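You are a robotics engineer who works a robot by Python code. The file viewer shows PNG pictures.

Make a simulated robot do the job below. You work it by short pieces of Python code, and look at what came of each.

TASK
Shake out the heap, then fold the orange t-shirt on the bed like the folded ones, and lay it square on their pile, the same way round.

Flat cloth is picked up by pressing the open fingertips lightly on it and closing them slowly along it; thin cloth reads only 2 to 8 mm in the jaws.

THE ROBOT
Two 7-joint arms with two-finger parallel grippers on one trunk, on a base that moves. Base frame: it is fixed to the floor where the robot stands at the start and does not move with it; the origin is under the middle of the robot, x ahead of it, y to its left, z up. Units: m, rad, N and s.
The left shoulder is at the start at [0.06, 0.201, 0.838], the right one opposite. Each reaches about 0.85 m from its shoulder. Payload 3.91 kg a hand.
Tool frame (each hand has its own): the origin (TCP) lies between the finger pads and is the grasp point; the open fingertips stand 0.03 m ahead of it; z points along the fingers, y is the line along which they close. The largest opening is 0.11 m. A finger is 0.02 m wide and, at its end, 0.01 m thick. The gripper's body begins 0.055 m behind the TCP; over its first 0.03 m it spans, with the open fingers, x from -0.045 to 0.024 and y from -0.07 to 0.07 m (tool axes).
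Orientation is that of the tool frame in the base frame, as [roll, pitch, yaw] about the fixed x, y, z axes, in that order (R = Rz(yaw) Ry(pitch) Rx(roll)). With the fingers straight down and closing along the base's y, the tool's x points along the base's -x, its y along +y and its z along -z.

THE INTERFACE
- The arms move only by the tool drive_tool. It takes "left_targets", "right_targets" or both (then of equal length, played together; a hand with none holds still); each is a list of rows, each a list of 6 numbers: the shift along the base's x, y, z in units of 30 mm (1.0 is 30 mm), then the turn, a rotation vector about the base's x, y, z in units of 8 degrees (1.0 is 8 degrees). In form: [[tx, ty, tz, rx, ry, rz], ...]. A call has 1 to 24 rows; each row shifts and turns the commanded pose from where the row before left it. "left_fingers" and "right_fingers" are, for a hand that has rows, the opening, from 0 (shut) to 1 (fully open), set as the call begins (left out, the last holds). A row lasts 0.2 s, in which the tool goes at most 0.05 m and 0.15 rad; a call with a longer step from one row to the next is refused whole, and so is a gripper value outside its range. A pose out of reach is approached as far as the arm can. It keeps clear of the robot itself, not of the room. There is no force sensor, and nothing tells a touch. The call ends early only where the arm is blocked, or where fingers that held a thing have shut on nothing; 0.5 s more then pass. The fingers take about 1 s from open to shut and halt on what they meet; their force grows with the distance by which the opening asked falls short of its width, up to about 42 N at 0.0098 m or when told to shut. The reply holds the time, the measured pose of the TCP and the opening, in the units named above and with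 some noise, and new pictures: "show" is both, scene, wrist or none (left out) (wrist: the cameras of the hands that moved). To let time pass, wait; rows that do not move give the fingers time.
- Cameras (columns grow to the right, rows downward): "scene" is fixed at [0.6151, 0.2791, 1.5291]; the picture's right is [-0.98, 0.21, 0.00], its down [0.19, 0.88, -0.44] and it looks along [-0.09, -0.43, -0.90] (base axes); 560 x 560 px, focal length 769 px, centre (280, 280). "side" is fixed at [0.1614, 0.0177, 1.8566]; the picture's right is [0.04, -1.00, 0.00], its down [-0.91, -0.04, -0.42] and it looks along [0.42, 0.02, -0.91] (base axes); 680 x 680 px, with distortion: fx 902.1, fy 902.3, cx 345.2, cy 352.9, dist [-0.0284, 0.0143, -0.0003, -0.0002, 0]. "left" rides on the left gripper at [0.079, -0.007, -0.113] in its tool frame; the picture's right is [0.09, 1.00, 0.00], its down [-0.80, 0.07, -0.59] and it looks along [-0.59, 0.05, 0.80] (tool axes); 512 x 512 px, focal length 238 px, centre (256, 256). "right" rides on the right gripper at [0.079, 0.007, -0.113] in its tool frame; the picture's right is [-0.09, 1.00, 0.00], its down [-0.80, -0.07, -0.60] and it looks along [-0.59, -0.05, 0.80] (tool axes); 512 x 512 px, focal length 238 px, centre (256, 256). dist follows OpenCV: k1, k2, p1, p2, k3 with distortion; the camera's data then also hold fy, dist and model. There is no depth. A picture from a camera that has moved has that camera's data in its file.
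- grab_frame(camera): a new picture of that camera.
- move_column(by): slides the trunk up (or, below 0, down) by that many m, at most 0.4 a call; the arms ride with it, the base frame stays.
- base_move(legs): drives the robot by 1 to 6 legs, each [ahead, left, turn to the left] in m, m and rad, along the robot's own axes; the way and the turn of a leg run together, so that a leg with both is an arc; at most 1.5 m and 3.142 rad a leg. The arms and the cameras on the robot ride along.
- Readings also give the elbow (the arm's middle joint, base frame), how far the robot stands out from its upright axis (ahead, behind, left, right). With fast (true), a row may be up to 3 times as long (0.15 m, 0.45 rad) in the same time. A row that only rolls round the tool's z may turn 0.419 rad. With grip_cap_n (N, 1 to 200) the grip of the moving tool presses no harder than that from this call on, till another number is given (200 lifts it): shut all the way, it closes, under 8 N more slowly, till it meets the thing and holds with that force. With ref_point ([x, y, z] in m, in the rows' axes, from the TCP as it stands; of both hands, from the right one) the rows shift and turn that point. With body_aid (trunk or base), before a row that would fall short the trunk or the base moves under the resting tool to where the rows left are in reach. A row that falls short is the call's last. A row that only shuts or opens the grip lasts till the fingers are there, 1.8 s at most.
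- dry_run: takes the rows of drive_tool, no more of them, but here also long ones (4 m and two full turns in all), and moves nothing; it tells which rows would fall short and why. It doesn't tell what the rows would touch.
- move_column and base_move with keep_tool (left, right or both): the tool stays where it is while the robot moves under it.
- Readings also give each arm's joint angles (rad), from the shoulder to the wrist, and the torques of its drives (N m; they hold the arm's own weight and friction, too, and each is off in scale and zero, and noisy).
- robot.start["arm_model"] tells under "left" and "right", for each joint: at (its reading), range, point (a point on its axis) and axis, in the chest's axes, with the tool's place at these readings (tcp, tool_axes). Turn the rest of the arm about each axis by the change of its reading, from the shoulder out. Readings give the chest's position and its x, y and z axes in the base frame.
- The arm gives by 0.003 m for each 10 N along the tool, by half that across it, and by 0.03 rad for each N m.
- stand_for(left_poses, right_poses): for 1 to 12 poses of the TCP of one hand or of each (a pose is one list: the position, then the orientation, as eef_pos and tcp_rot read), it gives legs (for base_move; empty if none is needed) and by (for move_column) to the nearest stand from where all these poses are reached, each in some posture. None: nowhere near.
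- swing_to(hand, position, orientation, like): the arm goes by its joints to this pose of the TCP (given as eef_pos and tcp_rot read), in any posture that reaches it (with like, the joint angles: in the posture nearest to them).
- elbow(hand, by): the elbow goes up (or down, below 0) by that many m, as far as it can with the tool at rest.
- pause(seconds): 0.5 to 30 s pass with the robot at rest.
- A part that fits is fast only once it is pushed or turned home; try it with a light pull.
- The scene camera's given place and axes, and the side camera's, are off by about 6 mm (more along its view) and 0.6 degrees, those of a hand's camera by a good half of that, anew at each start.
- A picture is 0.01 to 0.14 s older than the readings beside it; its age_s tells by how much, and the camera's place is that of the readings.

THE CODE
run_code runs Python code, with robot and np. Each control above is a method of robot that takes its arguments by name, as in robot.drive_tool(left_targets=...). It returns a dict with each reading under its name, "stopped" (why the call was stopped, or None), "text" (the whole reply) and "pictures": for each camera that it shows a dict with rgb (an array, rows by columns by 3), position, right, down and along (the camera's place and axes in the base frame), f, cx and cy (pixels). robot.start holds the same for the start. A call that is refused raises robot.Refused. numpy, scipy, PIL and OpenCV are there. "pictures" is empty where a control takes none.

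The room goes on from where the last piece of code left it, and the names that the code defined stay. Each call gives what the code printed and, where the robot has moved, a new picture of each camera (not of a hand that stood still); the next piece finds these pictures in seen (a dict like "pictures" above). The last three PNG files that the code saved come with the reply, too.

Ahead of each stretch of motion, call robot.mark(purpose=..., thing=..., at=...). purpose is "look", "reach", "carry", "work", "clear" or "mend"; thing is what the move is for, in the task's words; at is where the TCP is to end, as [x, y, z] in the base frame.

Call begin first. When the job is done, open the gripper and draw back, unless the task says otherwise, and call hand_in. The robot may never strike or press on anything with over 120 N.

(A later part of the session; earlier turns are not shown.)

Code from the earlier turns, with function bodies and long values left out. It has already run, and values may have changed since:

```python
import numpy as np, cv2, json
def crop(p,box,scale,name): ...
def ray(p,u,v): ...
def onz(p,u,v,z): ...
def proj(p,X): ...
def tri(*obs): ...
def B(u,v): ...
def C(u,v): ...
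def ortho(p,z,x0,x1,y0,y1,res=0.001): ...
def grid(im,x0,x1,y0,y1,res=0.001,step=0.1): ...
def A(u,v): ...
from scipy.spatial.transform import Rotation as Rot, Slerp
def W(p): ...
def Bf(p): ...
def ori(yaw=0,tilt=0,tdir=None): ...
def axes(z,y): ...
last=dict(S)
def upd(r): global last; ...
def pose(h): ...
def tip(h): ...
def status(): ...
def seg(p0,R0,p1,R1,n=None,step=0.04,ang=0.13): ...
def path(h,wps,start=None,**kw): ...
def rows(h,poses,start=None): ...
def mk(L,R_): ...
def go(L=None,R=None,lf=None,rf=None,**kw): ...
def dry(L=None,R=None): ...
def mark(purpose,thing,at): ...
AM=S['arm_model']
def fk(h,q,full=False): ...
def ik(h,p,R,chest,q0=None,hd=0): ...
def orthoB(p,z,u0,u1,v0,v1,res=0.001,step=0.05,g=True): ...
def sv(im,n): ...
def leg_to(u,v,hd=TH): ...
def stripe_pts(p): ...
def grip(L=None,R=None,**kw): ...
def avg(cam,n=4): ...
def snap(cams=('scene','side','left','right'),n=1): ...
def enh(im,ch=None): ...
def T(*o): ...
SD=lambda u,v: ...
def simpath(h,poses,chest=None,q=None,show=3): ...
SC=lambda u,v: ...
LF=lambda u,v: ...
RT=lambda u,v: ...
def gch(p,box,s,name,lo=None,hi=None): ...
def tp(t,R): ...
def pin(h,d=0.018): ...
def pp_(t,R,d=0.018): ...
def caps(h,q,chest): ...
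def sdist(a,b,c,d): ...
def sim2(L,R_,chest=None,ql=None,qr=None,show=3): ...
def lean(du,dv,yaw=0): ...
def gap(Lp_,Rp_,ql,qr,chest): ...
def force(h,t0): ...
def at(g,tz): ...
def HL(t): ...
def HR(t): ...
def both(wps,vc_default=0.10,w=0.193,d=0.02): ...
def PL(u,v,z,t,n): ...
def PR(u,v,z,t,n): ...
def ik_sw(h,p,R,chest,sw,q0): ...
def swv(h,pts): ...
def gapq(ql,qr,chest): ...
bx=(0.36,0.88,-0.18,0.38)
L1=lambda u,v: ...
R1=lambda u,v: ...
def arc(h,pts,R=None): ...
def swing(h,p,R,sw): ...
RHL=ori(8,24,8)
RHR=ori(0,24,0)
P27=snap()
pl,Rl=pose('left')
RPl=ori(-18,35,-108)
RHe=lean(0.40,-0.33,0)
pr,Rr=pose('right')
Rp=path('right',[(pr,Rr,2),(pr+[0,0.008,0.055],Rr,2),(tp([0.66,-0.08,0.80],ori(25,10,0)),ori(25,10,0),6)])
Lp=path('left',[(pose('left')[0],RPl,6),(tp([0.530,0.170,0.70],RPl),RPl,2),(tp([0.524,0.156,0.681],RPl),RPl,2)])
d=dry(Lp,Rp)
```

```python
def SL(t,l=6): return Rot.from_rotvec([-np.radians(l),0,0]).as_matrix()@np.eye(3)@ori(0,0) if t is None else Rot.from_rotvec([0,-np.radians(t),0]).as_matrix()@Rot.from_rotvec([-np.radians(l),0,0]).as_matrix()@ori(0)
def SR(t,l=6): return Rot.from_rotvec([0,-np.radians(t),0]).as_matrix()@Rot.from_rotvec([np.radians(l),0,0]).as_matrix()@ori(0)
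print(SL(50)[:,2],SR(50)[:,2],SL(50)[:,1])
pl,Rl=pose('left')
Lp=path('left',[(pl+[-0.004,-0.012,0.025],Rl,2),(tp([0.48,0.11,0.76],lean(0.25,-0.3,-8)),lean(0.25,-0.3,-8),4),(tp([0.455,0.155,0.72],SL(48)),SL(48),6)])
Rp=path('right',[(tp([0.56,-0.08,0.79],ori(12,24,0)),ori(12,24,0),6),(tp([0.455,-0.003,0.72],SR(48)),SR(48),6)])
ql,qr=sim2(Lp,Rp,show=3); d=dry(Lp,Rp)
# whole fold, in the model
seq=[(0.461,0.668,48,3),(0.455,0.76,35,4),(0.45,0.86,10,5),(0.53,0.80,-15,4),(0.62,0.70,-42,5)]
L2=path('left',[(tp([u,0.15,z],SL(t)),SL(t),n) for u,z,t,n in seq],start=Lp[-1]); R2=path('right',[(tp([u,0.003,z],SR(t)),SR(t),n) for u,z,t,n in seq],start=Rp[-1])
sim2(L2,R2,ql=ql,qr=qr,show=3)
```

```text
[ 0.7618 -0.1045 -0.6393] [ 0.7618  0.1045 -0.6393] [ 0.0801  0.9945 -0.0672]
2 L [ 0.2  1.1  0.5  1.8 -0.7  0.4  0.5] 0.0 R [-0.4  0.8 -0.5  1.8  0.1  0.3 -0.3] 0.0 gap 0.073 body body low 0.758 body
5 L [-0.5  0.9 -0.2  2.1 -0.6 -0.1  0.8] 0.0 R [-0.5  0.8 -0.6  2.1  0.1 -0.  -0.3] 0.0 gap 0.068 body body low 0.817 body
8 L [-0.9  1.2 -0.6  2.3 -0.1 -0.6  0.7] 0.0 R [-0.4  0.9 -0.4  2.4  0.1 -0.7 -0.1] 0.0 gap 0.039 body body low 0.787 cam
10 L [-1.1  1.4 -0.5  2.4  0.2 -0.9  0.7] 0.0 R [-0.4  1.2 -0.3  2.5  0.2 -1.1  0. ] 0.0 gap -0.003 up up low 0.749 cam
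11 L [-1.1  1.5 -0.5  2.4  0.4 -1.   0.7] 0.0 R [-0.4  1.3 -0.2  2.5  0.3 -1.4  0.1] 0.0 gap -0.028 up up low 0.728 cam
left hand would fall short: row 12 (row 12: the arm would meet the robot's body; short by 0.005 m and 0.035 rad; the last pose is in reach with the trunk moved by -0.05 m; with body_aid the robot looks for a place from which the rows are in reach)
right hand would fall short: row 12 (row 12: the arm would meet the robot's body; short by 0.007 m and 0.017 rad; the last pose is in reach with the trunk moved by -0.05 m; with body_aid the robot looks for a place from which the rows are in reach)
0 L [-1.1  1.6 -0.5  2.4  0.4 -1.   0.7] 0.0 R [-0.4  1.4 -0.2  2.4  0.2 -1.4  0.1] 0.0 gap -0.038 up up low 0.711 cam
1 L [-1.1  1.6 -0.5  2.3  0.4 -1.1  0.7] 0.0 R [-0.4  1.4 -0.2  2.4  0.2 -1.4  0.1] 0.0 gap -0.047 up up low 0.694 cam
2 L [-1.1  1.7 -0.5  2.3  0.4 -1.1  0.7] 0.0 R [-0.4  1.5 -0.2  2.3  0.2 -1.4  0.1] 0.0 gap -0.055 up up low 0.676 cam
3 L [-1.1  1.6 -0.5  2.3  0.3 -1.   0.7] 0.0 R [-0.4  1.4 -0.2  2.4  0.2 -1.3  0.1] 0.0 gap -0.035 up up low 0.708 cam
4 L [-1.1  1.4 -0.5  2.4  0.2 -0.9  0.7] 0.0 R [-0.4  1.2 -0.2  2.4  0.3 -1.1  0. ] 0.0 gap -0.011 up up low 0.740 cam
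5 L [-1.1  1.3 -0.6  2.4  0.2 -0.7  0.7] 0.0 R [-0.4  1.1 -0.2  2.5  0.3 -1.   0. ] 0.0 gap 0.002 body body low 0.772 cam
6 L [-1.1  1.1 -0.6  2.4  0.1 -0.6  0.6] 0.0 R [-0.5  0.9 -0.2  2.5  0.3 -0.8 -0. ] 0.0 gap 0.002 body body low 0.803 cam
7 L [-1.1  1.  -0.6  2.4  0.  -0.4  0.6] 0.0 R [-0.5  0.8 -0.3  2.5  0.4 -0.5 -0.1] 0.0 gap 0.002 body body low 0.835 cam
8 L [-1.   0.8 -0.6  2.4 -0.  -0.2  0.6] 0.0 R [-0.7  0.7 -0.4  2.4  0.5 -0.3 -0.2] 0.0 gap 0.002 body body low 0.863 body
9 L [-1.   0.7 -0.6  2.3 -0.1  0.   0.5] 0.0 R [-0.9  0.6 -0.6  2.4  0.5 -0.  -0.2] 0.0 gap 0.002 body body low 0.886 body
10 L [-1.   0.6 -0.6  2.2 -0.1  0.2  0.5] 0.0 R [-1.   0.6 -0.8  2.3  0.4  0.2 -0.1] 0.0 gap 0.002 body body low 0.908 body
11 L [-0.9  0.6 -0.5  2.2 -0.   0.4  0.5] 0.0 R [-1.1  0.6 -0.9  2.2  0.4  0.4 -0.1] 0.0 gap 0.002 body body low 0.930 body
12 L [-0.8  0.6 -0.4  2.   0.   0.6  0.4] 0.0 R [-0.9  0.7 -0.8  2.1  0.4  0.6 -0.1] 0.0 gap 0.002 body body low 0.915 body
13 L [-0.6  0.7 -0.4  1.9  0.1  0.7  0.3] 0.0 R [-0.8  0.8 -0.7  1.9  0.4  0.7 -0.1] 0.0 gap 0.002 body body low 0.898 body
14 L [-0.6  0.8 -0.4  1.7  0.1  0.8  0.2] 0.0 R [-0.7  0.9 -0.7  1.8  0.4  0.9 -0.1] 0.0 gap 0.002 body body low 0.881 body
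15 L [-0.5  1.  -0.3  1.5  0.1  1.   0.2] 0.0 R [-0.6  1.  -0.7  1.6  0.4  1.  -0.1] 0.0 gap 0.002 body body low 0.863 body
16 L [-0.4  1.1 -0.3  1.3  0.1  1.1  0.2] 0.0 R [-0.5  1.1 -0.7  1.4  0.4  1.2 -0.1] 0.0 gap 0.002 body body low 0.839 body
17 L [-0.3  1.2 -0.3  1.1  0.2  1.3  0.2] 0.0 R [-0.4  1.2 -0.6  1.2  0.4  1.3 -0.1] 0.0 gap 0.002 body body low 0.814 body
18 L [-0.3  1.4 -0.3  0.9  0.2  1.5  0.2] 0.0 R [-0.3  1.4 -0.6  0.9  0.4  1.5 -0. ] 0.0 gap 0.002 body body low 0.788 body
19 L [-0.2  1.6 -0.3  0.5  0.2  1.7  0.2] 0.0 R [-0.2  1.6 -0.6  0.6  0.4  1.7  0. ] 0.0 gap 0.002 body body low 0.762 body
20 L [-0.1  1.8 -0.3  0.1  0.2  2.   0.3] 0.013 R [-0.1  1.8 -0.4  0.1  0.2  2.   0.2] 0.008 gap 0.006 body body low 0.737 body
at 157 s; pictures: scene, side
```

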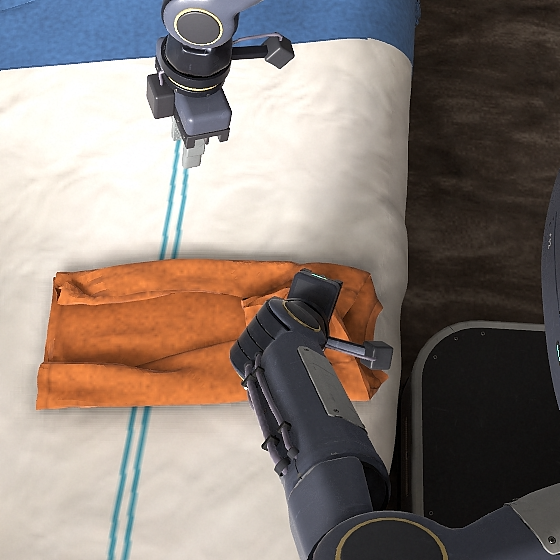

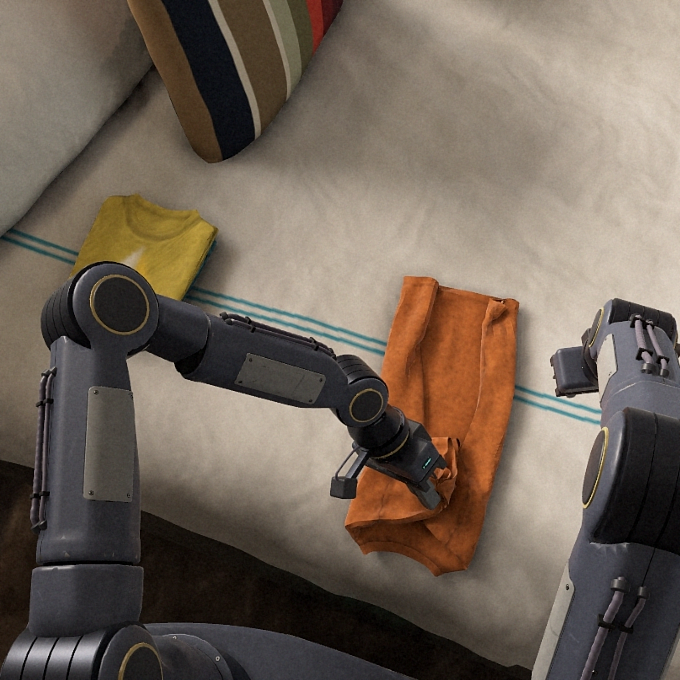

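```python
import inspect
print(status())
```

```text
left tcp [0.4968 0.076  0.7077] tip [0.4914 0.0597 0.6831] z [-0.18 -0.54 -0.82] y [ 0.26  0.78 -0.57] open 0.0 q [0.293, 1.319, 0.578, 1.67, -0.717, 0.536, 0.323] elb [0.45 0.42 1.07]
right tcp [ 0.6547 -0.0801  0.8301] tip [ 0.6601 -0.0798  0.8006] z [ 0.18  0.01 -0.98] y [-0.41  0.91 -0.07] open 0.0297 q [-0.351, 0.916, -0.482, 1.484, 0.049, 0.634, -0.426] elb [ 0.39 -0.09  1.25]
t 157.1 stopped None base [0.0757 0.0982] -0.0027144412854444022 chest z 1.0224
None
at 157 s; pictures: none, as the robot has not moved
```

```python
P30=snap(n=4)
sv(P30['side']['rgb'],'a.png')
sv(np.hstack([orthoB(P30['side'],0.668,*bx),orthoB(P30['scene'],0.668,*bx)]),'b.png')
sv(np.hstack([P30['left']['rgb'],P30['right']['rgb']]),'c.png')
```

```text
at 157 s; pictures: a.png, b.png, c.png
```

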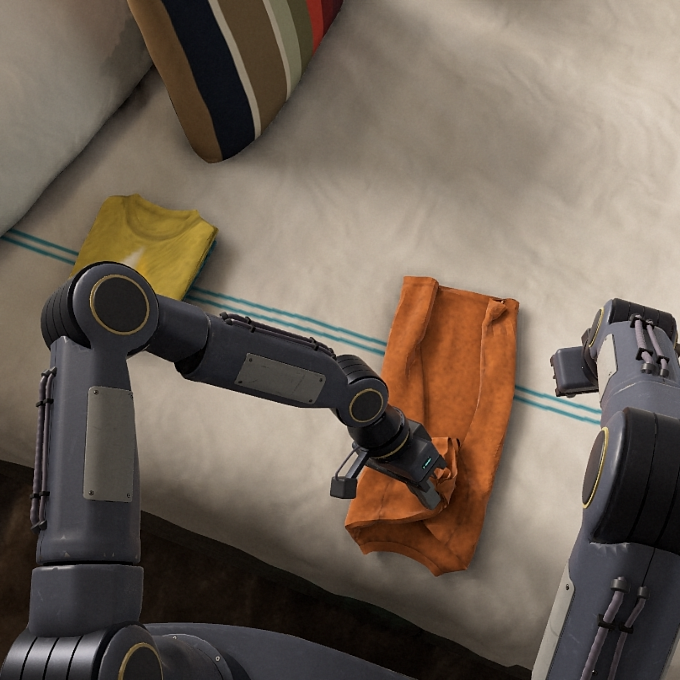

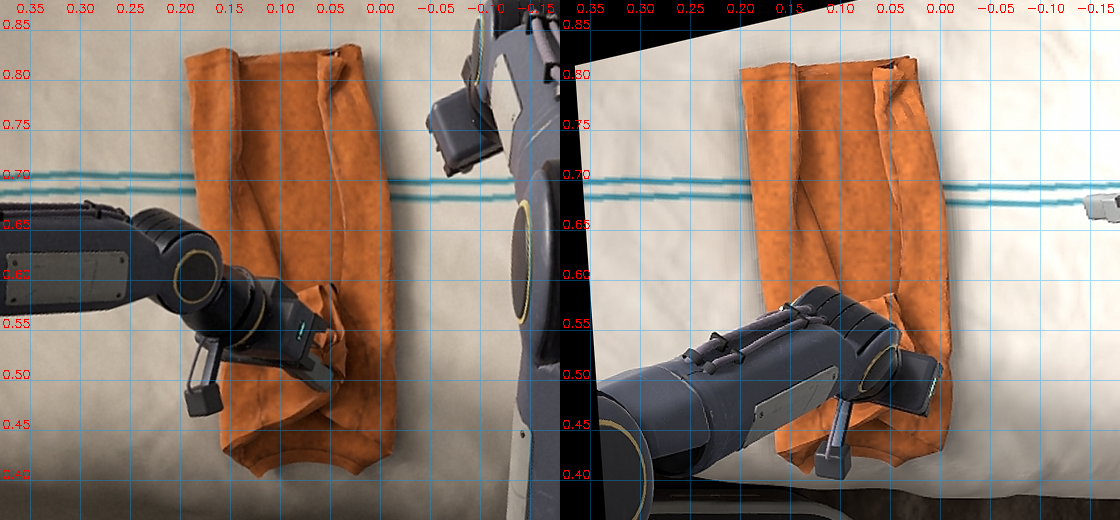

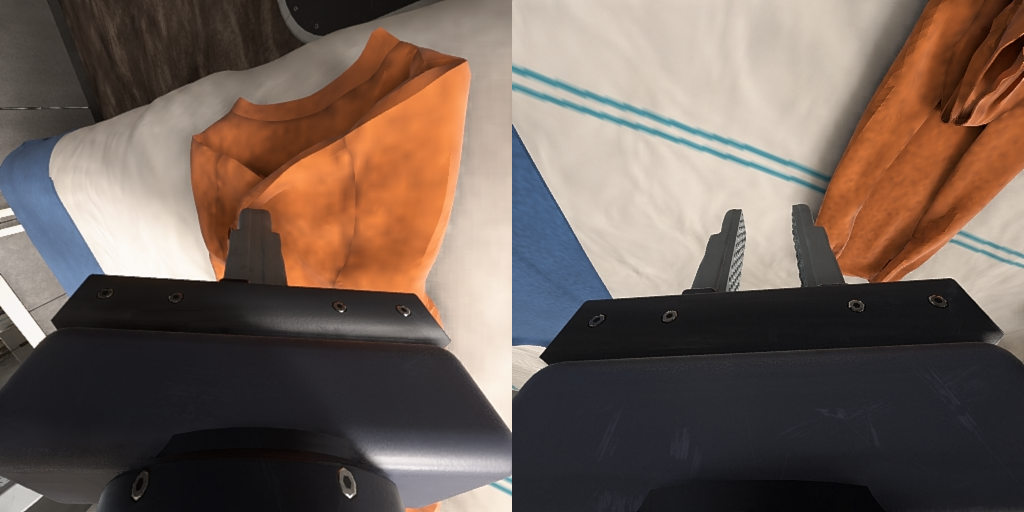

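```python
S=P30['side'];Lc=P30['left'];Sc=P30['scene']
for n,a,b in [('Lcorner',(468,60),(345,526)),('Lneck',(380,29),(363,554)),('Rneck',(240,97),(438,576)),('Rcorner',(194,135),(467,569))]:
    print(n,T((Lc,*a),(S,*b)), 'left cam on z', [Bf(onz(Lc,*a,z)).round(3) for z in (0.655,0.665)])
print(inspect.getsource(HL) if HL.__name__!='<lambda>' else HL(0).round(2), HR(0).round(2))
crop(S,(320,420,520,600),4.5,'a.png')
crop(Lc,(170,10,490,290),3,'b.png')
sv(orthoB(Lc,0.664,0.36,0.56,-0.06,0.22,res=0.0004,step=0.02),'c.png')
```

```text
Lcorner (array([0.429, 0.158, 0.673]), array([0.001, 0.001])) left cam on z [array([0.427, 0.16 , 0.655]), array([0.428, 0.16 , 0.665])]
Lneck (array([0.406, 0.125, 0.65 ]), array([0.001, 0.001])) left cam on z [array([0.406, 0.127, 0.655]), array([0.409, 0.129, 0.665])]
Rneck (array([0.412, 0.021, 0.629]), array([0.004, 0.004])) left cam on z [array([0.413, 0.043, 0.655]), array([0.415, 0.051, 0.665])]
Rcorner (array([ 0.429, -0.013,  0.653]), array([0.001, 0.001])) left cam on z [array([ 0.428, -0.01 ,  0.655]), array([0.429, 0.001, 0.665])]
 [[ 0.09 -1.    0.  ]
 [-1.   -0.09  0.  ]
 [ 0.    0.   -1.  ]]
at 157 s; pictures: a.png, b.png, c.png
```

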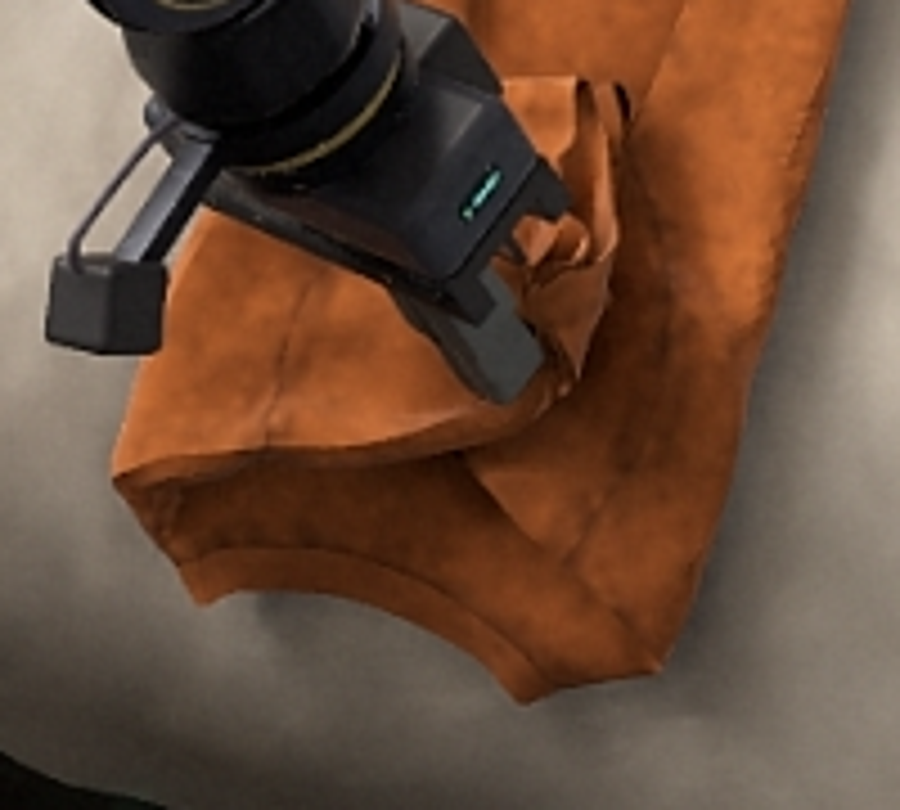

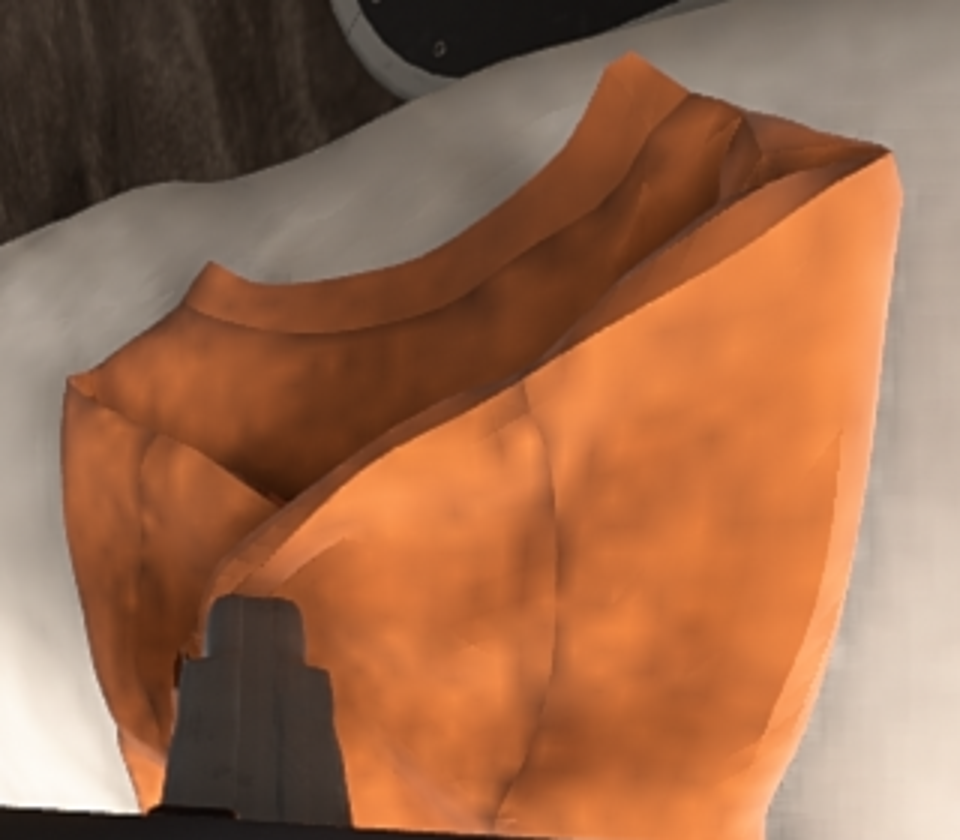

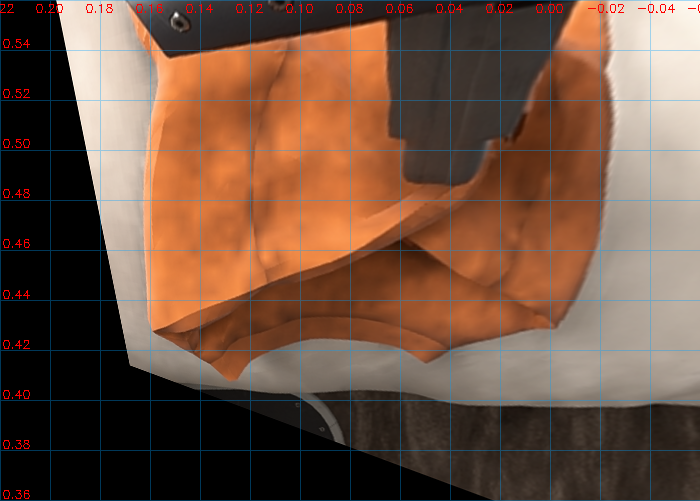

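```python
print(np.array(AM['left']['range']).round(2)); print(np.array(AM['right']['range']).round(2))
ch=Bf(last['chest position']); print(ch)
ql0=np.array(last['left_joint angles']); qr0=np.array(last['right_joint angles'])
def best(h,t,R,chest,sws=(0,20,40,60,80),q0=None):
    out=[]
    for sw in sws:
        q,e=ik_sw(h,tp(t,R),R,chest,sw,(ql0 if h=='left' else qr0) if q0 is None else q0)
        p,Rr,pts=fk(h,q,True)
        out.append((round(e,4),sw,round(swv(h,pts)),q.round(2),(pts[3]+chest).round(2),(pts[5]+chest).round(2)))
    return out
for cz in (0.94,1.022,1.10):
    c=np.array([ch[0],ch[1],cz])
    for l in (10,25):
        for t in (-35,-45,-55,-65):
            o=min(best('left',[0.62,0.14,0.695],SL(t,l),c,(20,50)),key=lambda x:x[0])
            o2=min(best('right',[0.62,0.01,0.695],SR(t,l),c,(20,50)),key=lambda x:x[0])
            print(cz,l,t,o[0],o[2],o[3],'|',o2[0],o2[2],o2[3])
```

```text
[[-2.25  2.25]
 [-1.47  2.06]
 [-2.57  2.57]
 [ 0.03  2.65]
 [-2.86  2.86]
 [-2.01  2.01]
 [-3.    3.  ]]
[[-2.25  2.25]
 [-1.47  2.06]
 [-2.57  2.57]
 [ 0.03  2.65]
 [-2.86  2.86]
 [-2.01  2.01]
 [-3.    3.  ]]
[0.0791 0.1001 1.0224]
0.94 10 -35 0.0 20 [-0.15  1.48  0.    0.51 -0.03  1.77  0.32] | 0.0 20 [-0.08  1.41 -0.    0.6  -0.07  1.75  0.25]
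0.94 10 -45 0.014 20 [-0.13  1.61  0.    0.28  0.02  1.98  0.35] | 0.011 20 [-0.06  1.56 -0.01  0.34 -0.03  1.98  0.27]
0.94 10 -55 0.041 21 [-0.11  1.6   0.01  0.34  0.06  1.98  0.39] | 0.0391 20 [-0.04  1.55 -0.    0.4   0.01  1.98  0.31]
0.94 10 -65 0.0673 22 [-0.08  1.59  0.04  0.4   0.1   1.98  0.44] | 0.0665 21 [-0.02  1.54  0.01  0.46  0.04  1.98  0.36]
0.94 25 -35 0.0 20 [-0.06  1.38 -0.    0.69  0.17  1.61  0.25] | 0.0 20 [ 0.02  1.34 -0.    0.72  0.14  1.63  0.19]
0.94 25 -45 0.0 20 [-0.04  1.6  -0.    0.3   0.22  1.94  0.36] | 0.0 20 [ 0.03  1.55 -0.01  0.35  0.17  1.95  0.29]
0.94 25 -55 0.022 49 [ 0.05  1.64  0.49  0.3  -0.19  1.98  0.52] | 0.0235 21 [0.05 1.56 0.02 0.37 0.2  1.98 0.37]
0.94 25 -65 0.0448 49 [ 0.08  1.64  0.48  0.35 -0.11  1.98  0.62] | 0.0474 47 [ 0.16  1.58  0.46  0.42 -0.14  1.98  0.56]
1.022 10 -35 0.0 20 [-0.11  1.69 -0.01  0.32 -0.05  1.74  0.28] | 0.0 20 [-0.03  1.6  -0.01  0.44 -0.09  1.7   0.21]
1.022 10 -45 0.0201 20 [-0.09  1.82 -0.01  0.06 -0.01  1.96  0.3 ] | 0.0153 20 [-0.02  1.79 -0.01  0.09 -0.06  1.98  0.22]
1.022 10 -55 0.0461 20 [-0.07  1.81 -0.01  0.13  0.04  1.98  0.34] | 0.0426 20 [-0.    1.76 -0.02  0.18 -0.02  1.98  0.26]
1.022 10 -65 0.0722 21 [-0.05  1.79 -0.    0.2   0.09  1.98  0.39] | 0.0699 20 [ 0.02  1.74 -0.01  0.26  0.02  1.98  0.31]
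1.022 25 -35 0.0 20 [-0.01  1.58 -0.01  0.54  0.16  1.57  0.21] | 0.0 20 [ 0.06  1.54 -0.01  0.57  0.12  1.59  0.14]
1.022 25 -45 0.0074 20 [ 0.    1.83 -0.01  0.06  0.2   1.93  0.32] | 0.0054 20 [ 0.08  1.8  -0.02  0.06  0.15  1.97  0.25]
1.022 25 -55 0.0306 20 [ 0.02  1.84 -0.01  0.07  0.25  1.98  0.39] | 0.03 20 [ 0.09  1.78 -0.01  0.15  0.18  1.98  0.32]
1.022 25 -65 0.0536 49 [ 0.08  1.83  0.49  0.15 -0.19  1.98  0.51] | 0.0542 21 [0.11 1.76 0.01 0.22 0.21 1.98 0.4 ]
1.1 10 -35 0.0092 20 [-0.06  1.92 -0.02  0.06 -0.06  1.74  0.24] | 0.0041 20 [ 0.01  1.89 -0.02  0.06 -0.1   1.77  0.16]
1.1 10 -45 0.0361 20 [-0.05  1.92 -0.02  0.06 -0.02  1.8   0.26] | 0.0313 20 [ 0.02  1.9  -0.03  0.06 -0.07  1.84  0.19]
1.1 10 -55 0.0623 20 [-0.03  1.93 -0.02  0.06  0.02  1.87  0.3 ] | 0.0579 20 [ 0.04  1.91 -0.03  0.06 -0.04  1.9   0.22]
1.1 10 -65 0.0878 20 [-0.01  1.94 -0.03  0.06  0.06  1.94  0.34] | 0.0837 20 [ 0.05  1.92 -0.03  0.06 -0.01  1.97  0.27]
1.1 25 -35 0.0001 20 [ 0.03  1.92 -0.02  0.06  0.15  1.72  0.19] | 0.0 20 [ 0.11  1.83 -0.02  0.19  0.11  1.68  0.11]
1.1 25 -45 0.0251 20 [ 0.05  1.92 -0.03  0.06  0.18  1.78  0.26] | 0.0233 20 [ 0.12  1.9  -0.03  0.06  0.13  1.82  0.19]
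1.1 25 -55 0.0493 20 [ 0.06  1.93 -0.03  0.06  0.22  1.84  0.33] | 0.0478 20 [ 0.13  1.91 -0.03  0.06  0.16  1.88  0.27]
1.1 25 -65 0.0724 20 [ 0.08  1.95 -0.03  0.06  0.27  1.9   0.42] | 0.0713 20 [ 0.15  1.92 -0.03  0.06  0.21  1.94  0.35]
at 157 s; pictures: none, as the robot has not moved
```

```python
for cz in (0.92,1.022):
  for du in (0,-0.1,-0.2):
    c=np.array([ch[0]+du,ch[1],cz])
    for t,l in ((45,12),(60,18),(70,20)):
        for h,v,Rf in (('left',0.148,SL),('right',0.003,SR)):
            o=best(h,[0.463,v,0.67],Rf(t,l),c,(45,75))
            print(cz,du,t,l,h,' || '.join('%s sw%s %s elb%s wr%s'%(x[0],x[2],x[3],x[4],x[5]) for x in o))
print(robot.pause.__doc__)
print({k:v for k,v in last.items() if k not in('pictures','text')})
```

```text
9  1.08  0.47  1.87 -2.54  0.68  2.14] elb[0.23 0.41 1.05] wr[0.3  0.2  0.83] || 0.0 sw75 [ 0.52  1.34  0.92  1.87 -2.49  0.94  1.65] elb[0.22 0.48 0.94] wr[0.3  0.2  0.83]
0.92 -0.2 45 12 right 0.0 sw45 [ 0.33  1.03  0.48  1.91  0.52 -0.61 -1.02] elb[ 0.21 -0.25  1.05] wr[ 0.3  -0.05  0.83] || 0.0 sw75 [ 0.66  1.3   0.95  1.91  0.66 -0.86 -1.57] elb[ 0.2  -0.32  0.94] wr[ 0.3  -0.05  0.83]
0.92 -0.2 60 18 left 0.0 sw45 [ 0.26  1.17  0.4   1.94  0.01 -0.87 -0.66] elb[0.24 0.42 1.02] wr[0.27 0.22 0.78] || 0.0 sw75 [ 0.61  1.41  0.82  1.94  0.1  -0.9  -1.24] elb[0.21 0.5  0.91] wr[0.27 0.22 0.78]
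0.92 -0.2 60 18 right 0.0 sw45 [ 0.41  1.12  0.41  1.97 -0.11 -0.8  -0.65] elb[ 0.22 -0.27  1.02] wr[ 0.27 -0.07  0.78] || 0.0 sw75 [ 0.76  1.37  0.85  1.97  0.07 -0.79 -1.29] elb[ 0.18 -0.34  0.91] wr[ 0.27 -0.07  0.78]
0.92 -0.2 70 20 left 0.0 sw45 [ 0.29  1.25  0.35  1.93 -0.24 -1.05 -0.6 ] elb[0.25 0.42 0.99] wr[0.26 0.23 0.75] || 0.0 sw75 [ 0.65  1.47  0.75  1.93 -0.24 -0.95 -1.11] elb[0.21 0.5  0.88] wr[0.26 0.23 0.75]
0.92 -0.2 70 20 right 0.0 sw45 [ 0.44  1.2   0.36  1.96 -0.37 -0.98 -0.58] elb[ 0.22 -0.27  0.99] wr[ 0.26 -0.08  0.75] || 0.0 sw75 [ 0.8   1.43  0.78  1.96 -0.3  -0.83 -1.12] elb[ 0.17 -0.34  0.88] wr[ 0.26 -0.08  0.75]
1.022 0 45 12 left 0.0 sw45 [ 0.06  1.45  0.18  2.29  0.15 -1.37 -0.43] elb[0.47 0.33 1.05] wr[0.3  0.2  0.83] || 0.0 sw75 [ 0.49  1.6   0.46  2.29  0.06 -1.42 -0.92] elb[0.44 0.45 0.96] wr[0.3  0.2  0.83]
1.022 0 45 12 right 0.0 sw45 [ 0.3   1.4   0.16  2.34 -0.03 -1.33 -0.54] elb[ 0.46 -0.21  1.04] wr[ 0.3  -0.05  0.83] || 0.0 sw75 [ 0.74  1.54  0.46  2.34 -0.06 -1.31 -1.06] elb[ 0.39 -0.32  0.95] wr[ 0.3  -0.05  0.83]
1.022 0 60 18 left 0.0 sw45 [ 0.14  1.63  0.05  2.23 -0.22 -1.68 -0.44] elb[0.47 0.34 0.99] wr[0.27 0.22 0.78] || 0.0 sw75 [ 0.58  1.7   0.27  2.23 -0.42 -1.52 -0.91] elb[0.42 0.46 0.92] wr[0.27 0.22 0.78]
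1.022 0 60 18 right 0.0 sw45 [ 0.45  1.56  0.04  2.27 -0.46 -1.56 -0.61] elb[ 0.44 -0.24  0.98] wr[ 0.27 -0.07  0.78] || 0.0 sw75 [ 0.89  1.63  0.29  2.27 -0.59 -1.31 -1.04] elb[ 0.35 -0.34  0.91] wr[ 0.27 -0.07  0.78]
1.022 0 70 20 left 0.0 sw45 [ 0.17  1.74 -0.02  2.15 -0.39 -1.84 -0.5 ] elb[0.47 0.33 0.95] wr[0.26 0.23 0.75] || 0.0 sw75 [ 0.62  1.78  0.18  2.15 -0.67 -1.6  -0.91] elb[0.41 0.46 0.89] wr[0.26 0.23 0.75]
1.022 0 70 20 right 0.0 sw45 [ 0.52  1.65 -0.02  2.18 -0.68 -1.68 -0.68] elb[ 0.43 -0.25  0.94] wr[ 0.26 -0.08  0.75] || 0.0 sw75 [ 0.96  1.7   0.22  2.18 -0.87 -1.34 -1.02] elb[ 0.33 -0.34  0.89] wr[ 0.26 -0.08  0.75]
1.022 -0.1 45 12 left 0.0 sw45 [ 0.18  1.34  0.29  2.04  0.2  -1.01 -0.62] elb[0.36 0.38 1.08] wr[0.3  0.2  0.83] || 0.0 sw75 [ 0.56  1.53  0.65  2.04  0.21 -1.11 -1.14] elb[0.32 0.47 0.97] wr[0.3  0.2  0.83]
1.022 -0.1 45 12 right 0.0 sw45 [ 0.35  1.28  0.29  2.08  0.08 -0.96 -0.67] elb[ 0.34 -0.24  1.07] wr[ 0.3  -0.05  0.83] || 0.0 sw75 [ 0.74  1.49  0.66  2.08  0.15 -1.02 -1.23] elb[ 0.29 -0.32  0.97] wr[ 0.3  -0.05  0.83]
1.022 -0.1 60 18 left 0.0 sw45 [ 0.26  1.47  0.19  2.03 -0.22 -1.27 -0.54] elb[0.36 0.39 1.02] wr[0.27 0.22 0.78] || 0.0 sw75 [ 0.66  1.62  0.51  2.03 -0.3  -1.15 -1.01] elb[0.3  0.49 0.94] wr[0.27 0.22 0.78]
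1.022 -0.1 60 18 right 0.0 sw45 [ 0.46  1.42  0.2   2.06 -0.37 -1.19 -0.59] elb[ 0.34 -0.26  1.02] wr[ 0.27 -0.07  0.78] || 0.0 sw75 [ 0.86  1.57  0.54  2.06 -0.39 -1.01 -1.07] elb[ 0.26 -0.34  0.93] wr[ 0.27 -0.07  0.78]
1.022 -0.1 70 20 left 0.0 sw45 [ 0.3   1.57  0.14  1.97 -0.42 -1.44 -0.55] elb[0.36 0.39 0.99] wr[0.26 0.23 0.75] || 0.0 sw75 [ 0.7   1.69  0.43  1.97 -0.58 -1.22 -0.96] elb[0.29 0.49 0.91] wr[0.26 0.23 0.75]
1.022 -0.1 70 20 right 0.0 sw45 [ 0.51  1.51  0.15  2.   -0.59 -1.34 -0.6 ] elb[ 0.33 -0.26  0.98] wr[ 0.26 -0.08  0.75] || 0.0 sw75 [ 0.91  1.64  0.46  2.   -0.7  -1.06 -0.99] elb[ 0.25 -0.34  0.91] wr[ 0.26 -0.08  0.75]
1.022 -0.2 45 12 left 0.0 sw45 [ 0.2   1.34  0.35  1.73  0.31 -0.72 -0.8 ] elb[0.26 0.39 1.07] wr[0.3  0.2  0.83] || 0.0 sw75 [ 0.53  1.54  0.75  1.73  0.38 -0.86 -1.35] elb[0.23 0.47 0.98] wr[0.3  0.2  0.83]
1.022 -0.2 45 12 right 0.0 sw45 [ 0.33  1.29  0.35  1.77  0.21 -0.66 -0.81] elb[ 0.24 -0.23  1.08] wr[ 0.3  -0.05  0.83] || 0.0 sw75 [ 0.66  1.49  0.77  1.77  0.36 -0.79 -1.42] elb[ 0.2  -0.31  0.98] wr[ 0.3  -0.05  0.83]
1.022 -0.2 60 18 left 0.0 sw45 [ 0.28  1.44  0.28  1.75 -0.19 -0.94 -0.56] elb[0.26 0.4  1.03] wr[0.27 0.22 0.78] || 0.0 sw75 [ 0.62  1.61  0.66  1.75 -0.18 -0.86 -1.08] elb[0.21 0.48 0.94] wr[0.27 0.22 0.78]
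1.022 -0.2 60 18 right 0.0 sw45 [ 0.42  1.39  0.29  1.78 -0.32 -0.88 -0.55] elb[ 0.24 -0.25  1.03] wr[ 0.27 -0.07  0.78] || 0.0 sw75 [ 0.77  1.57  0.68  1.78 -0.25 -0.76 -1.11] elb[ 0.18 -0.32  0.94] wr[ 0.27 -0.07  0.78]
1.022 -0.2 70 20 left 0.0 sw45 [ 0.31  1.52  0.24  1.71 -0.4  -1.11 -0.51] elb[0.26 0.4  1.  ] wr[0.26 0.23 0.75] || 0.0 sw75 [ 0.66  1.67  0.59  1.71 -0.5  -0.92 -0.95] elb[0.2  0.48 0.92] wr[0.26 0.23 0.75]
1.022 -0.2 70 20 right 0.0 sw45 [ 0.46  1.47  0.25  1.73 -0.54 -1.04 -0.5 ] elb[ 0.24 -0.25  1.  ] wr[ 0.26 -0.08  0.75] || 0.0 sw75 [ 0.81  1.63  0.62  1.73 -0.6  -0.82 -0.94] elb[ 0.17 -0.32  0.92] wr[ 0.26 -0.08  0.75]
None
{'stopped': None, 'time': 157.1, 'left_eef_pos': [0.4982, -0.0664, 0.7077], 'left_tcp_rot': [-2.532, -0.003, 2.538], 'left_opening': 0.0, 'left_joint angles': [0.293, 1.319, 0.578, 1.67, -0.717, 0.536, 0.323], 'left_joint torques': [-5.28, -14.94, 5.14, 0.01, 0.32, -0.35, 0.04], 'left_elbow': [0.549, 0.276, 1.069], 'right_eef_pos': [0.606, -0.2605, 0.8301], 'right_tcp_rot': [-3.075, 0.168, -2.99], 'right_opening': 0.0297, 'right_joint angles': [-0.351, 0.916, -0.482, 1.484, 0.049, 0.634, -0.426], 'right_joint torques': [-6.39, -21.7, 0.1, -7.33, -0.12, -0.2, -0.03], 'right_elbow': [0.349, -0.191, 1.247], 'trunk travel left (down, up)': [-0.466, 0.124], 'robot x, y, heading': [0.1002, 0.073, -0.287], 'stands out': [0.62, 0.29, 0.4, 0.29], 'chest position': [0.104, 0.0739, 1.0224], 'chest axes': [[0.9599, -0.2804, -0.0026], [0.2804, 0.9599, -0.0001], [0.0025, -0.0006, 1.0]], 'arm_model': {'left': {'at': [-0.13823, 0.23056, -0.00506, 1.29102, -0.34767, 1.66068, 0.10786], 'range': [[-2.25147, 2.25147], [-1.46608, 2.05949], [-2.56563, 2.56563], [0.03491, 2.6529], [-2.86234, 2.86234], [-2.00713, 2.00713], [-3.00197, 3.00197]], 'point':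 [[0.059, 0.146, -0.1508], [0.0588, 0.2012, 0.0004], [0.0816, 0.232, 0.0942], [0.1348, 0.3039, 0.3133], [0.2337, 0.2931, 0.3226], [0.4437, 0.2702, 0.3423], [0.4439, 0.2703, 0.2723]], 'axis': [[-0.0014, 0.3426, 0.9395], [0.1384, 0.9305, -0.3391], [-0.225, -0.304, -0.9257], [0.1334, 0.9315, -0.3383], [-0.9898, 0.1079, -0.0931], [0.1083, 0.9941, 0.001], [-0.0035, -0.0006, 1.0]], 'slides': [False, False, False, False, False, False, False], 'tcp': [0.4444, 0.2703, 0.1373], 'tool_axes': [[-1.0, 0.0006, -0.0035], [0.0006, 1.0, 0.0006], [0.0035, 0.0006, -1.0]]}, 'right': {'at': [-0.47403, 0.18588, 0.18151, 1.48004, -0.31049, 1.69192, 0.65101], 'range': [[-2.25147, 2.25147], [-1.46608, 2.05949], [-2.56563, 2.56563], [0.03491, 2.6529], [-2.86234, 2.86234], [-2.00713, 2.00713], [-3.00197, 3.00197]], 'point': [[0.059, -0.1464, -0.1509], [0.0588, -0.2017, 0.0002], [0.0753, -0.2278, 0.0968], [0.1139, -0.2889, 0.3221], [0.1927, -0.2288, 0.3344], [0.3601, -0.1011, 0.3605], [0.3603, -0.1011, 0.2905]], 'axis': [[0.0014, 0.3432, -0.9393], [-0.4569, 0.8357, 0.3047], [0.1631, -0.258, 0.9523], [-0.6073, 0.7345, 0.303], [0.7892, 0.6017, 0.123], [-0.6063, 0.7952, -0.0003], [0.0019, 0.0011, -1.0]], 'slides': [False, False, False, False, False, False, False], 'tcp': [0.3605, -0.1009, 0.1555], 'tool_axes': [[-1.0, -0.0003, -0.0019], [-0.0003, 1.0, 0.0011], [0.0019, 0.0011, -1.0]]}}, "right joints allow a turn about the tool's z of": [4.014, -3.142], "left joints allow a turn about the tool's z of": [3.665, -4.014], 'left hand out of reach, approached as far as the arm can': 'row 1', 'right hand out of reach, approached as far as the arm can': 'row 6 (row 6: joint 6 at its end (1 is at the shoulder); short by 0.01 m and 0.105 rad)'}
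at 157 s; pictures: none, as the robot has not moved
```

```python
def pre(t,l,z=0.72,u=0.463):
    pl,Rl=pose('left'); pr,Rr=pose('right')
    L=path('left',[(pl+[-0.004,-0.012,0.03],Rl,2),(tp([u,0.148,z+0.03],SL(t,l)),SL(t,l),12),(tp([u,0.148,0.67],SL(t,l)),SL(t,l),3)])
    R_=path('right',[(tp([u,-0.02,z+0.03],SR(t,l)),SR(t,l),14),(tp([u,0.003,0.67],SR(t,l)),SR(t,l),3)])
    return L,R_
for t,l in ((45,15),(55,18),(60,20),(65,25)):
    L,R_=pre(t,l)
    print('---',t,l); 
    d=dry(L,None); d=dry(None,R_); d=dry(L,R_)
```

```text
--- 45 15
every row is in reach
every row is in reach
every row is in reach
--- 55 18
left hand would fall short: row 14, 15, 16, 17 (row 14: the arm would meet the robot's body; short by 0.005 m and 0.052 rad; the last pose is in reach with the trunk moved by -0.1 m; with body_aid the robot looks for a place from which the rows are in reach)
right hand would fall short: row 14, 15, 16, 17 (row 14: the arm would meet the robot's body; short by 0.006 m and 0.017 rad; the last pose is in reach with the trunk moved by -0.1 m; with body_aid the robot looks for a place from which the rows are in reach)
left hand would fall short: row 14, 15, 16, 17 (row 14: the arm would meet the robot's body; short by 0.005 m and 0.052 rad; the last pose is in reach with the trunk moved by -0.1 m; with body_aid the robot looks for a place from which the rows are in reach)
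right hand would fall short: row 14, 15, 16, 17 (row 14: the arm would meet the robot's body; short by 0.006 m and 0.017 rad; the last pose is in reach with the trunk moved by -0.1 m; with body_aid the robot looks for a place from which the rows are in reach)
--- 60 20
left hand would fall short: row 14, 15, 16, 17 (row 14: the arm would meet the robot's body; short by 0.009 m and 0.105 rad; the last pose is in reach with the trunk moved by 0.05 m; with body_aid the robot looks for a place from which the rows are in reach)
right hand would fall short: row 14, 15, 16, 17 (row 14: the arm would meet the robot's body; short by 0.016 m and 0.07 rad; the last pose is in reach with the trunk moved by 0.1 m; with body_aid the robot looks for a place from which the rows are in reach)
left hand would fall short: row 14, 15, 16, 17 (row 14: the arm would meet the robot's body; short by 0.009 m and 0.105 rad; the last pose is in reach with the trunk moved by 0.05 m; with body_aid the robot looks for a place from which the rows are in reach)
right hand would fall short: row 14, 15, 16, 17 (row 14: the arm would meet the robot's body; short by 0.016 m and 0.07 rad; the last pose is in reach with the trunk moved by 0.1 m; with body_aid the robot looks for a place from which the rows are in reach)
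--- 65 25
left hand would fall short: row 13, 14, 15, 16, 17 (row 13: the arm would meet the robot's body; short by 0.007 m and 0.07 rad; the last pose is in reach with the trunk moved by 0.05 m; with body_aid the robot looks for a place from which the rows are in reach)
right hand would fall short: row 13, 14, 15, 16, 17 (row 13: the arm would meet the robot's body; short by 0.006 m and 0.035 rad; the last pose is in reach with the trunk moved by 0.05 m; with body_aid the robot looks for a place from which the rows are in reach)
left hand would fall short: row 13, 14, 15, 16, 17 (row 13: the arm would meet the robot's body; short by 0.007 m and 0.07 rad; the last pose is in reach with the trunk moved by 0.05 m; with body_aid the robot looks for a place from which the rows are in reach)
right hand would fall short: row 13, 14, 15, 16, 17 (row 13: the arm would meet the robot's body; short by 0.006 m and 0.035 rad; the last pose is in reach with the trunk moved by 0.05 m; with body_aid the robot looks for a place from which the rows are in reach)
at 157 s; pictures: scene, side
```

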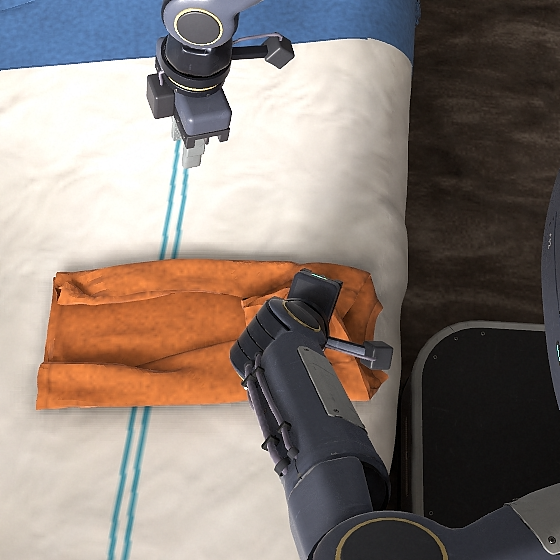

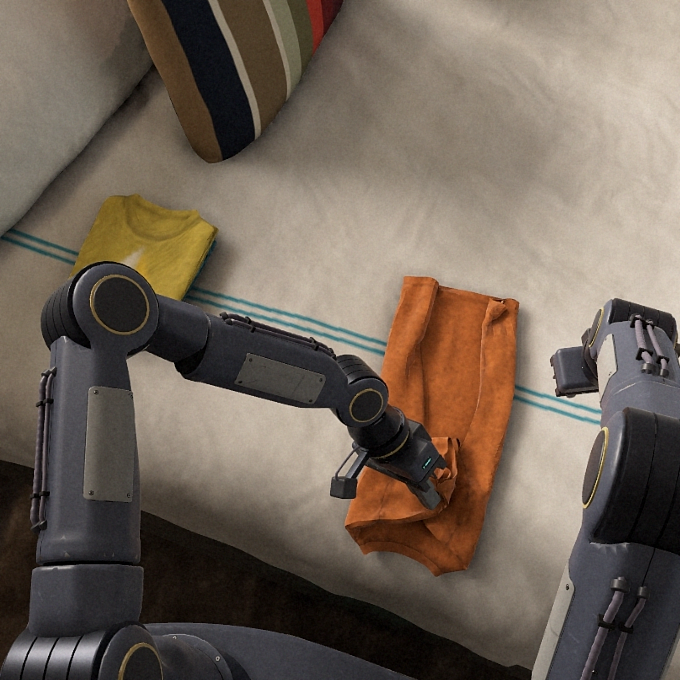

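```python
def pair(pts,vc=0.0735):
    """pts: (u,half spacing,tipz,tilt,lean,n[,vc]) -> rows for both hands"""
    L=[];R_=[]
    for p in pts:
        u,hs,z,t,l,n=p[:6]; c=p[6] if len(p)>6 else vc
        L.append((tp([u,c+hs,z],SL(t,l)),SL(t,l),n)); R_.append((tp([u,c-hs,z],SR(t,l)),SR(t,l),n))
    return L,R_
pl,Rl=pose('left')
a,b=pair([(0.55,0.085,0.76,66,16,8),(0.563,0.075,0.671,66,16,2),(0.563,0.062,0.671,66,16,1),(0.54,0.062,0.75,55,16,2),(0.48,0.062,0.83,15,18,3),(0.55,0.062,0.765,-15,20,3),(0.615,0.062,0.69,-39,22,3)])
L=path('left',[(pl+[0.0,-0.010,0.035],Rl,1)]+a); b[0]=(b[0][0],b[0][1],9); R_=path('right',b)
print(len(L),len(R_)); d=dry(L,R_)
sim2(L,R_,show=2)
```

```text
23 23
every row is in reach
1 L [ 0.2  1.1  0.5  1.8 -0.8  0.3  0.5] 0.0 R [-0.3  0.8 -0.4  1.8  0.1  0.2 -0.5] 0.0 gap 0.075 body body low 0.756 body
3 L [-0.2  1.  -0.   2.  -0.6 -0.3  0.4] 0.0 R [-0.1  0.8 -0.2  2.   0.  -0.2 -0.4] 0.0 gap 0.069 body body low 0.769 body
5 L [-0.4  1.1 -0.2  2.2 -0.3 -0.8  0.2] 0.0 R [ 0.   0.9 -0.1  2.2 -0.1 -0.7 -0.4] 0.0 gap 0.067 body body low 0.761 cam
7 L [-0.4  1.2 -0.3  2.3 -0.  -1.2  0.1] 0.0 R [ 0.1  1.1 -0.   2.3 -0.2 -1.2 -0.3] 0.0 gap 0.066 body body low 0.731 cam
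9 L [-0.4  1.4 -0.3  2.1  0.  -1.5  0.1] 0.0 R [ 0.2  1.3 -0.   2.2 -0.3 -1.4 -0.3] 0.0 gap 0.057 body body low 0.671 cam
11 L [-0.3  1.6 -0.2  2.   0.1 -1.5  0.1] 0.0 R [ 0.2  1.5 -0.   2.  -0.3 -1.5 -0.4] 0.0 gap 0.021 body body low 0.627 cam
13 L [-0.4  1.2 -0.2  2.3  0.1 -1.2  0. ] 0.0 R [ 0.1  1.1  0.1  2.3 -0.1 -1.2 -0.3] 0.0 gap 0.021 body body low 0.736 cam
15 L [-0.5  0.7 -0.2  2.3  0.1 -0.3  0.1] 0.0 R [-0.1  0.6  0.   2.3  0.3 -0.3 -0.3] 0.0 gap 0.027 body body low 0.851 body
17 L [-0.4  0.7 -0.2  2.   0.2  0.4  0.1] 0.0 R [-0.3  0.7 -0.2  2.   0.3  0.4 -0.1] 0.0 gap 0.032 body body low 0.863 body
19 L [-0.2  1.  -0.2  1.5  0.2  0.9  0.1] 0.0 R [-0.2  1.  -0.2  1.5  0.3  0.9 -0.1] 0.0 gap 0.038 body body low 0.812 body
21 L [-0.1  1.4 -0.1  0.9  0.2  1.4  0.1] 0.0 R [-0.1  1.4 -0.2  0.9  0.3  1.4  0. ] 0.0 gap 0.044 body body low 0.747 body
22 L [-0.1  1.7 -0.1  0.3  0.3  1.7  0.2] 0.0 R [ 0.   1.6 -0.2  0.4  0.3  1.7  0.1] 0.0 gap 0.047 body body low 0.713 body
at 157 s; pictures: scene, side
```

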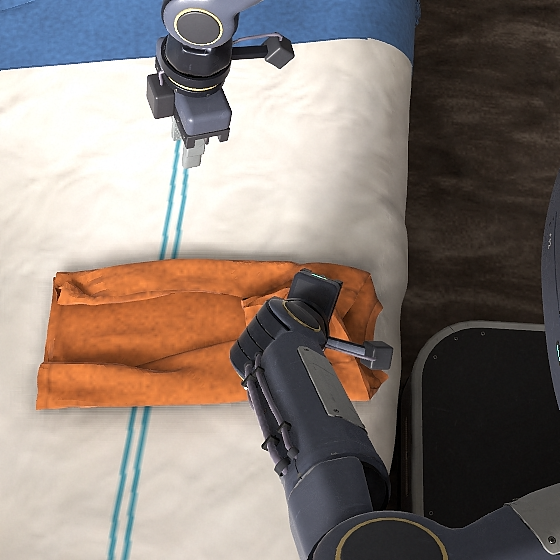

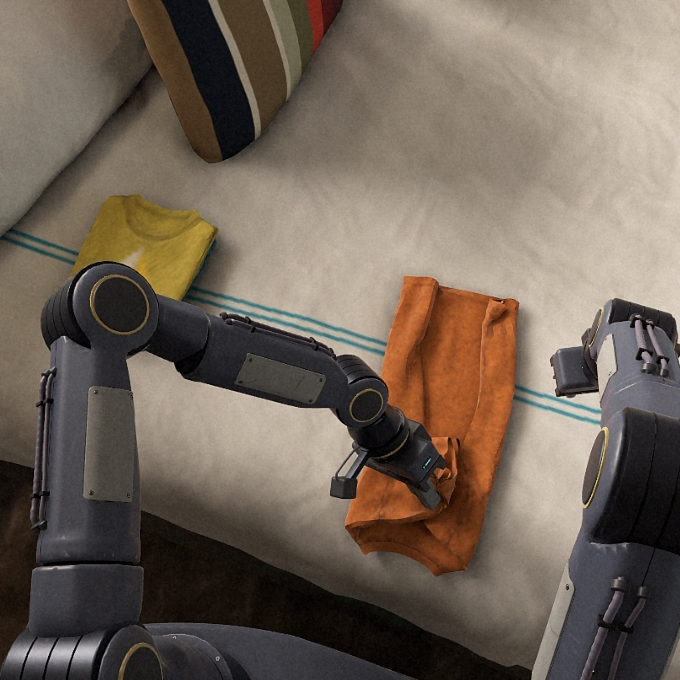

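```python
RL=SL(66,16); RR=SR(66,16)
pl,Rl=pose('left'); p1=pl+[0.0,-0.008,0.045]
q1,_=ik('left',p1,Rl,ch,ql0)
for h,q0,t,R in (('left',q1,[0.545,0.155,0.76],RL),('right',qr0,[0.545,-0.008,0.76],RR)):
    q,e=ik_sw(h,tp(t,R),R,ch,50,q0); print(h,q.round(2),e)
    for s in np.linspace(0,1,7):
        qq=q0+(q-q0)*s; p,Rr,pts=fk(h,qq,True); p=p+ch
        print('  tip',(p+0.03*Rr[:,2]).round(3),'cam',(p+Rr@[0.079,0,-0.113]).round(3),'elb',(pts[3]+ch).round(2))
```

```text
left [ 0.29  1.33  0.31  2.27 -0.15 -1.45 -0.67] 5.098737502274314e-06
  tip [0.491 0.052 0.728] cam [0.442 0.154 0.846] elb [0.45 0.42 1.1 ]
  tip [0.496 0.02  0.729] cam [0.426 0.138 0.817] elb [0.45 0.42 1.09]
  tip [0.508 0.007 0.734] cam [0.414 0.126 0.793] elb [0.45 0.42 1.09]
  tip [0.524 0.016 0.739] cam [0.406 0.123 0.773] elb [0.45 0.42 1.08]
  tip [0.539 0.046 0.743] cam [0.401 0.133 0.757] elb [0.45 0.42 1.08]
  tip [0.547 0.094 0.749] cam [0.396 0.157 0.746] elb [0.45 0.42 1.07]
  tip [0.545 0.155 0.76 ] cam [0.387 0.194 0.744] elb [0.45 0.42 1.07]
right [ 0.53  1.27  0.33  2.3  -0.33 -1.33 -0.74] 4.165226499095779e-06
  tip [ 0.66  -0.08   0.803] cam [ 0.563 -0.114  0.931] elb [ 0.39 -0.09  1.25]
  tip [ 0.645 -0.082  0.734] cam [ 0.539 -0.127  0.851] elb [ 0.41 -0.11  1.22]
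  tip [ 0.621 -0.07   0.685] cam [ 0.506 -0.127  0.787] elb [ 0.43 -0.15  1.19]
  tip [ 0.594 -0.046  0.663] cam [ 0.469 -0.114  0.742] elb [ 0.44 -0.18  1.16]
  tip [ 0.572 -0.02   0.67 ] cam [ 0.434 -0.092  0.721] elb [ 0.44 -0.22  1.13]
  tip [ 0.556 -0.003  0.704] cam [ 0.406 -0.067  0.722] elb [ 0.43 -0.25  1.1 ]
  tip [ 0.545 -0.008  0.76 ] cam [ 0.387 -0.047  0.744] elb [ 0.42 -0.29  1.06]
at 157 s; pictures: none, as the robot has not moved
```

```python
mark('reach','shoulder corners of the orange t-shirt',tp([0.463,0.0735,0.671],RL))
L=path('left',[(pl+[0,-0.008,0.022],Rl,1),(pl+[0.0,0.0,0.055],Rl,2)])
R_=path('right',[(tp([0.545,-0.08,0.765],RR),RR,9)])
r=go(L,R_,rf=0.35)
r=swing('left',tp([0.545,0.16,0.765],RL),RL,50); print(r['stopped'])
status()
r=upd(robot.base_move(legs=[leg_to(-0.024,0.098)])); print(r['stopped'])
status()
P31=snap(n=3)
sv(np.hstack([orthoB(P31['side'],0.668,*bx),orthoB(P31['scene'],0.668,*bx)]),'b.png')
```

```text
like [ 0.31  1.31  0.32  2.28 -0.16 -1.44 -0.68] 0.0 tip z on way [0.74, 0.74, 0.746, 0.752, 0.765]
None
left tcp [0.5185 0.1679 0.7767] tip [0.5449 0.1597 0.765 ] z [ 0.88 -0.27 -0.39] y [ 0.25  0.96 -0.11] open 0.0 q [0.279, 1.3, 0.305, 2.288, -0.147, -1.447, -0.658] elb [0.45 0.42 1.08]
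right tcp [ 0.5183 -0.0892  0.7771] tip [ 0.5446 -0.081   0.7652] z [ 0.88  0.27 -0.4 ] y [-0.25  0.96  0.11] open 0.0388 q [0.607, 1.066, 0.154, 2.318, -0.543, -1.204, -0.529] elb [ 0.38 -0.32  1.12]
t 162.8 stopped None base [0.0757 0.0982] -0.0027144412854444022 chest z 1.0211
None
left tcp [0.4211 0.1685 0.7756] tip [0.4474 0.1603 0.7638] z [ 0.88 -0.27 -0.39] y [ 0.25  0.96 -0.11] open 0.0 q [0.279, 1.3, 0.307, 2.285, -0.147, -1.443, -0.656] elb [0.35 0.42 1.08]
right tcp [ 0.4213 -0.0882  0.7761] tip [ 0.4475 -0.0798  0.7641] z [ 0.87  0.28 -0.4 ] y [-0.25  0.96  0.11] open 0.0388 q [0.606, 1.066, 0.154, 2.314, -0.541, -1.203, -0.527] elb [ 0.28 -0.31  1.12]
t 164.0 stopped None base [-0.0217  0.1006] -0.0017144412854444013 chest z 1.0211
at 164 s; pictures: scene, right, left, side, b.png
```

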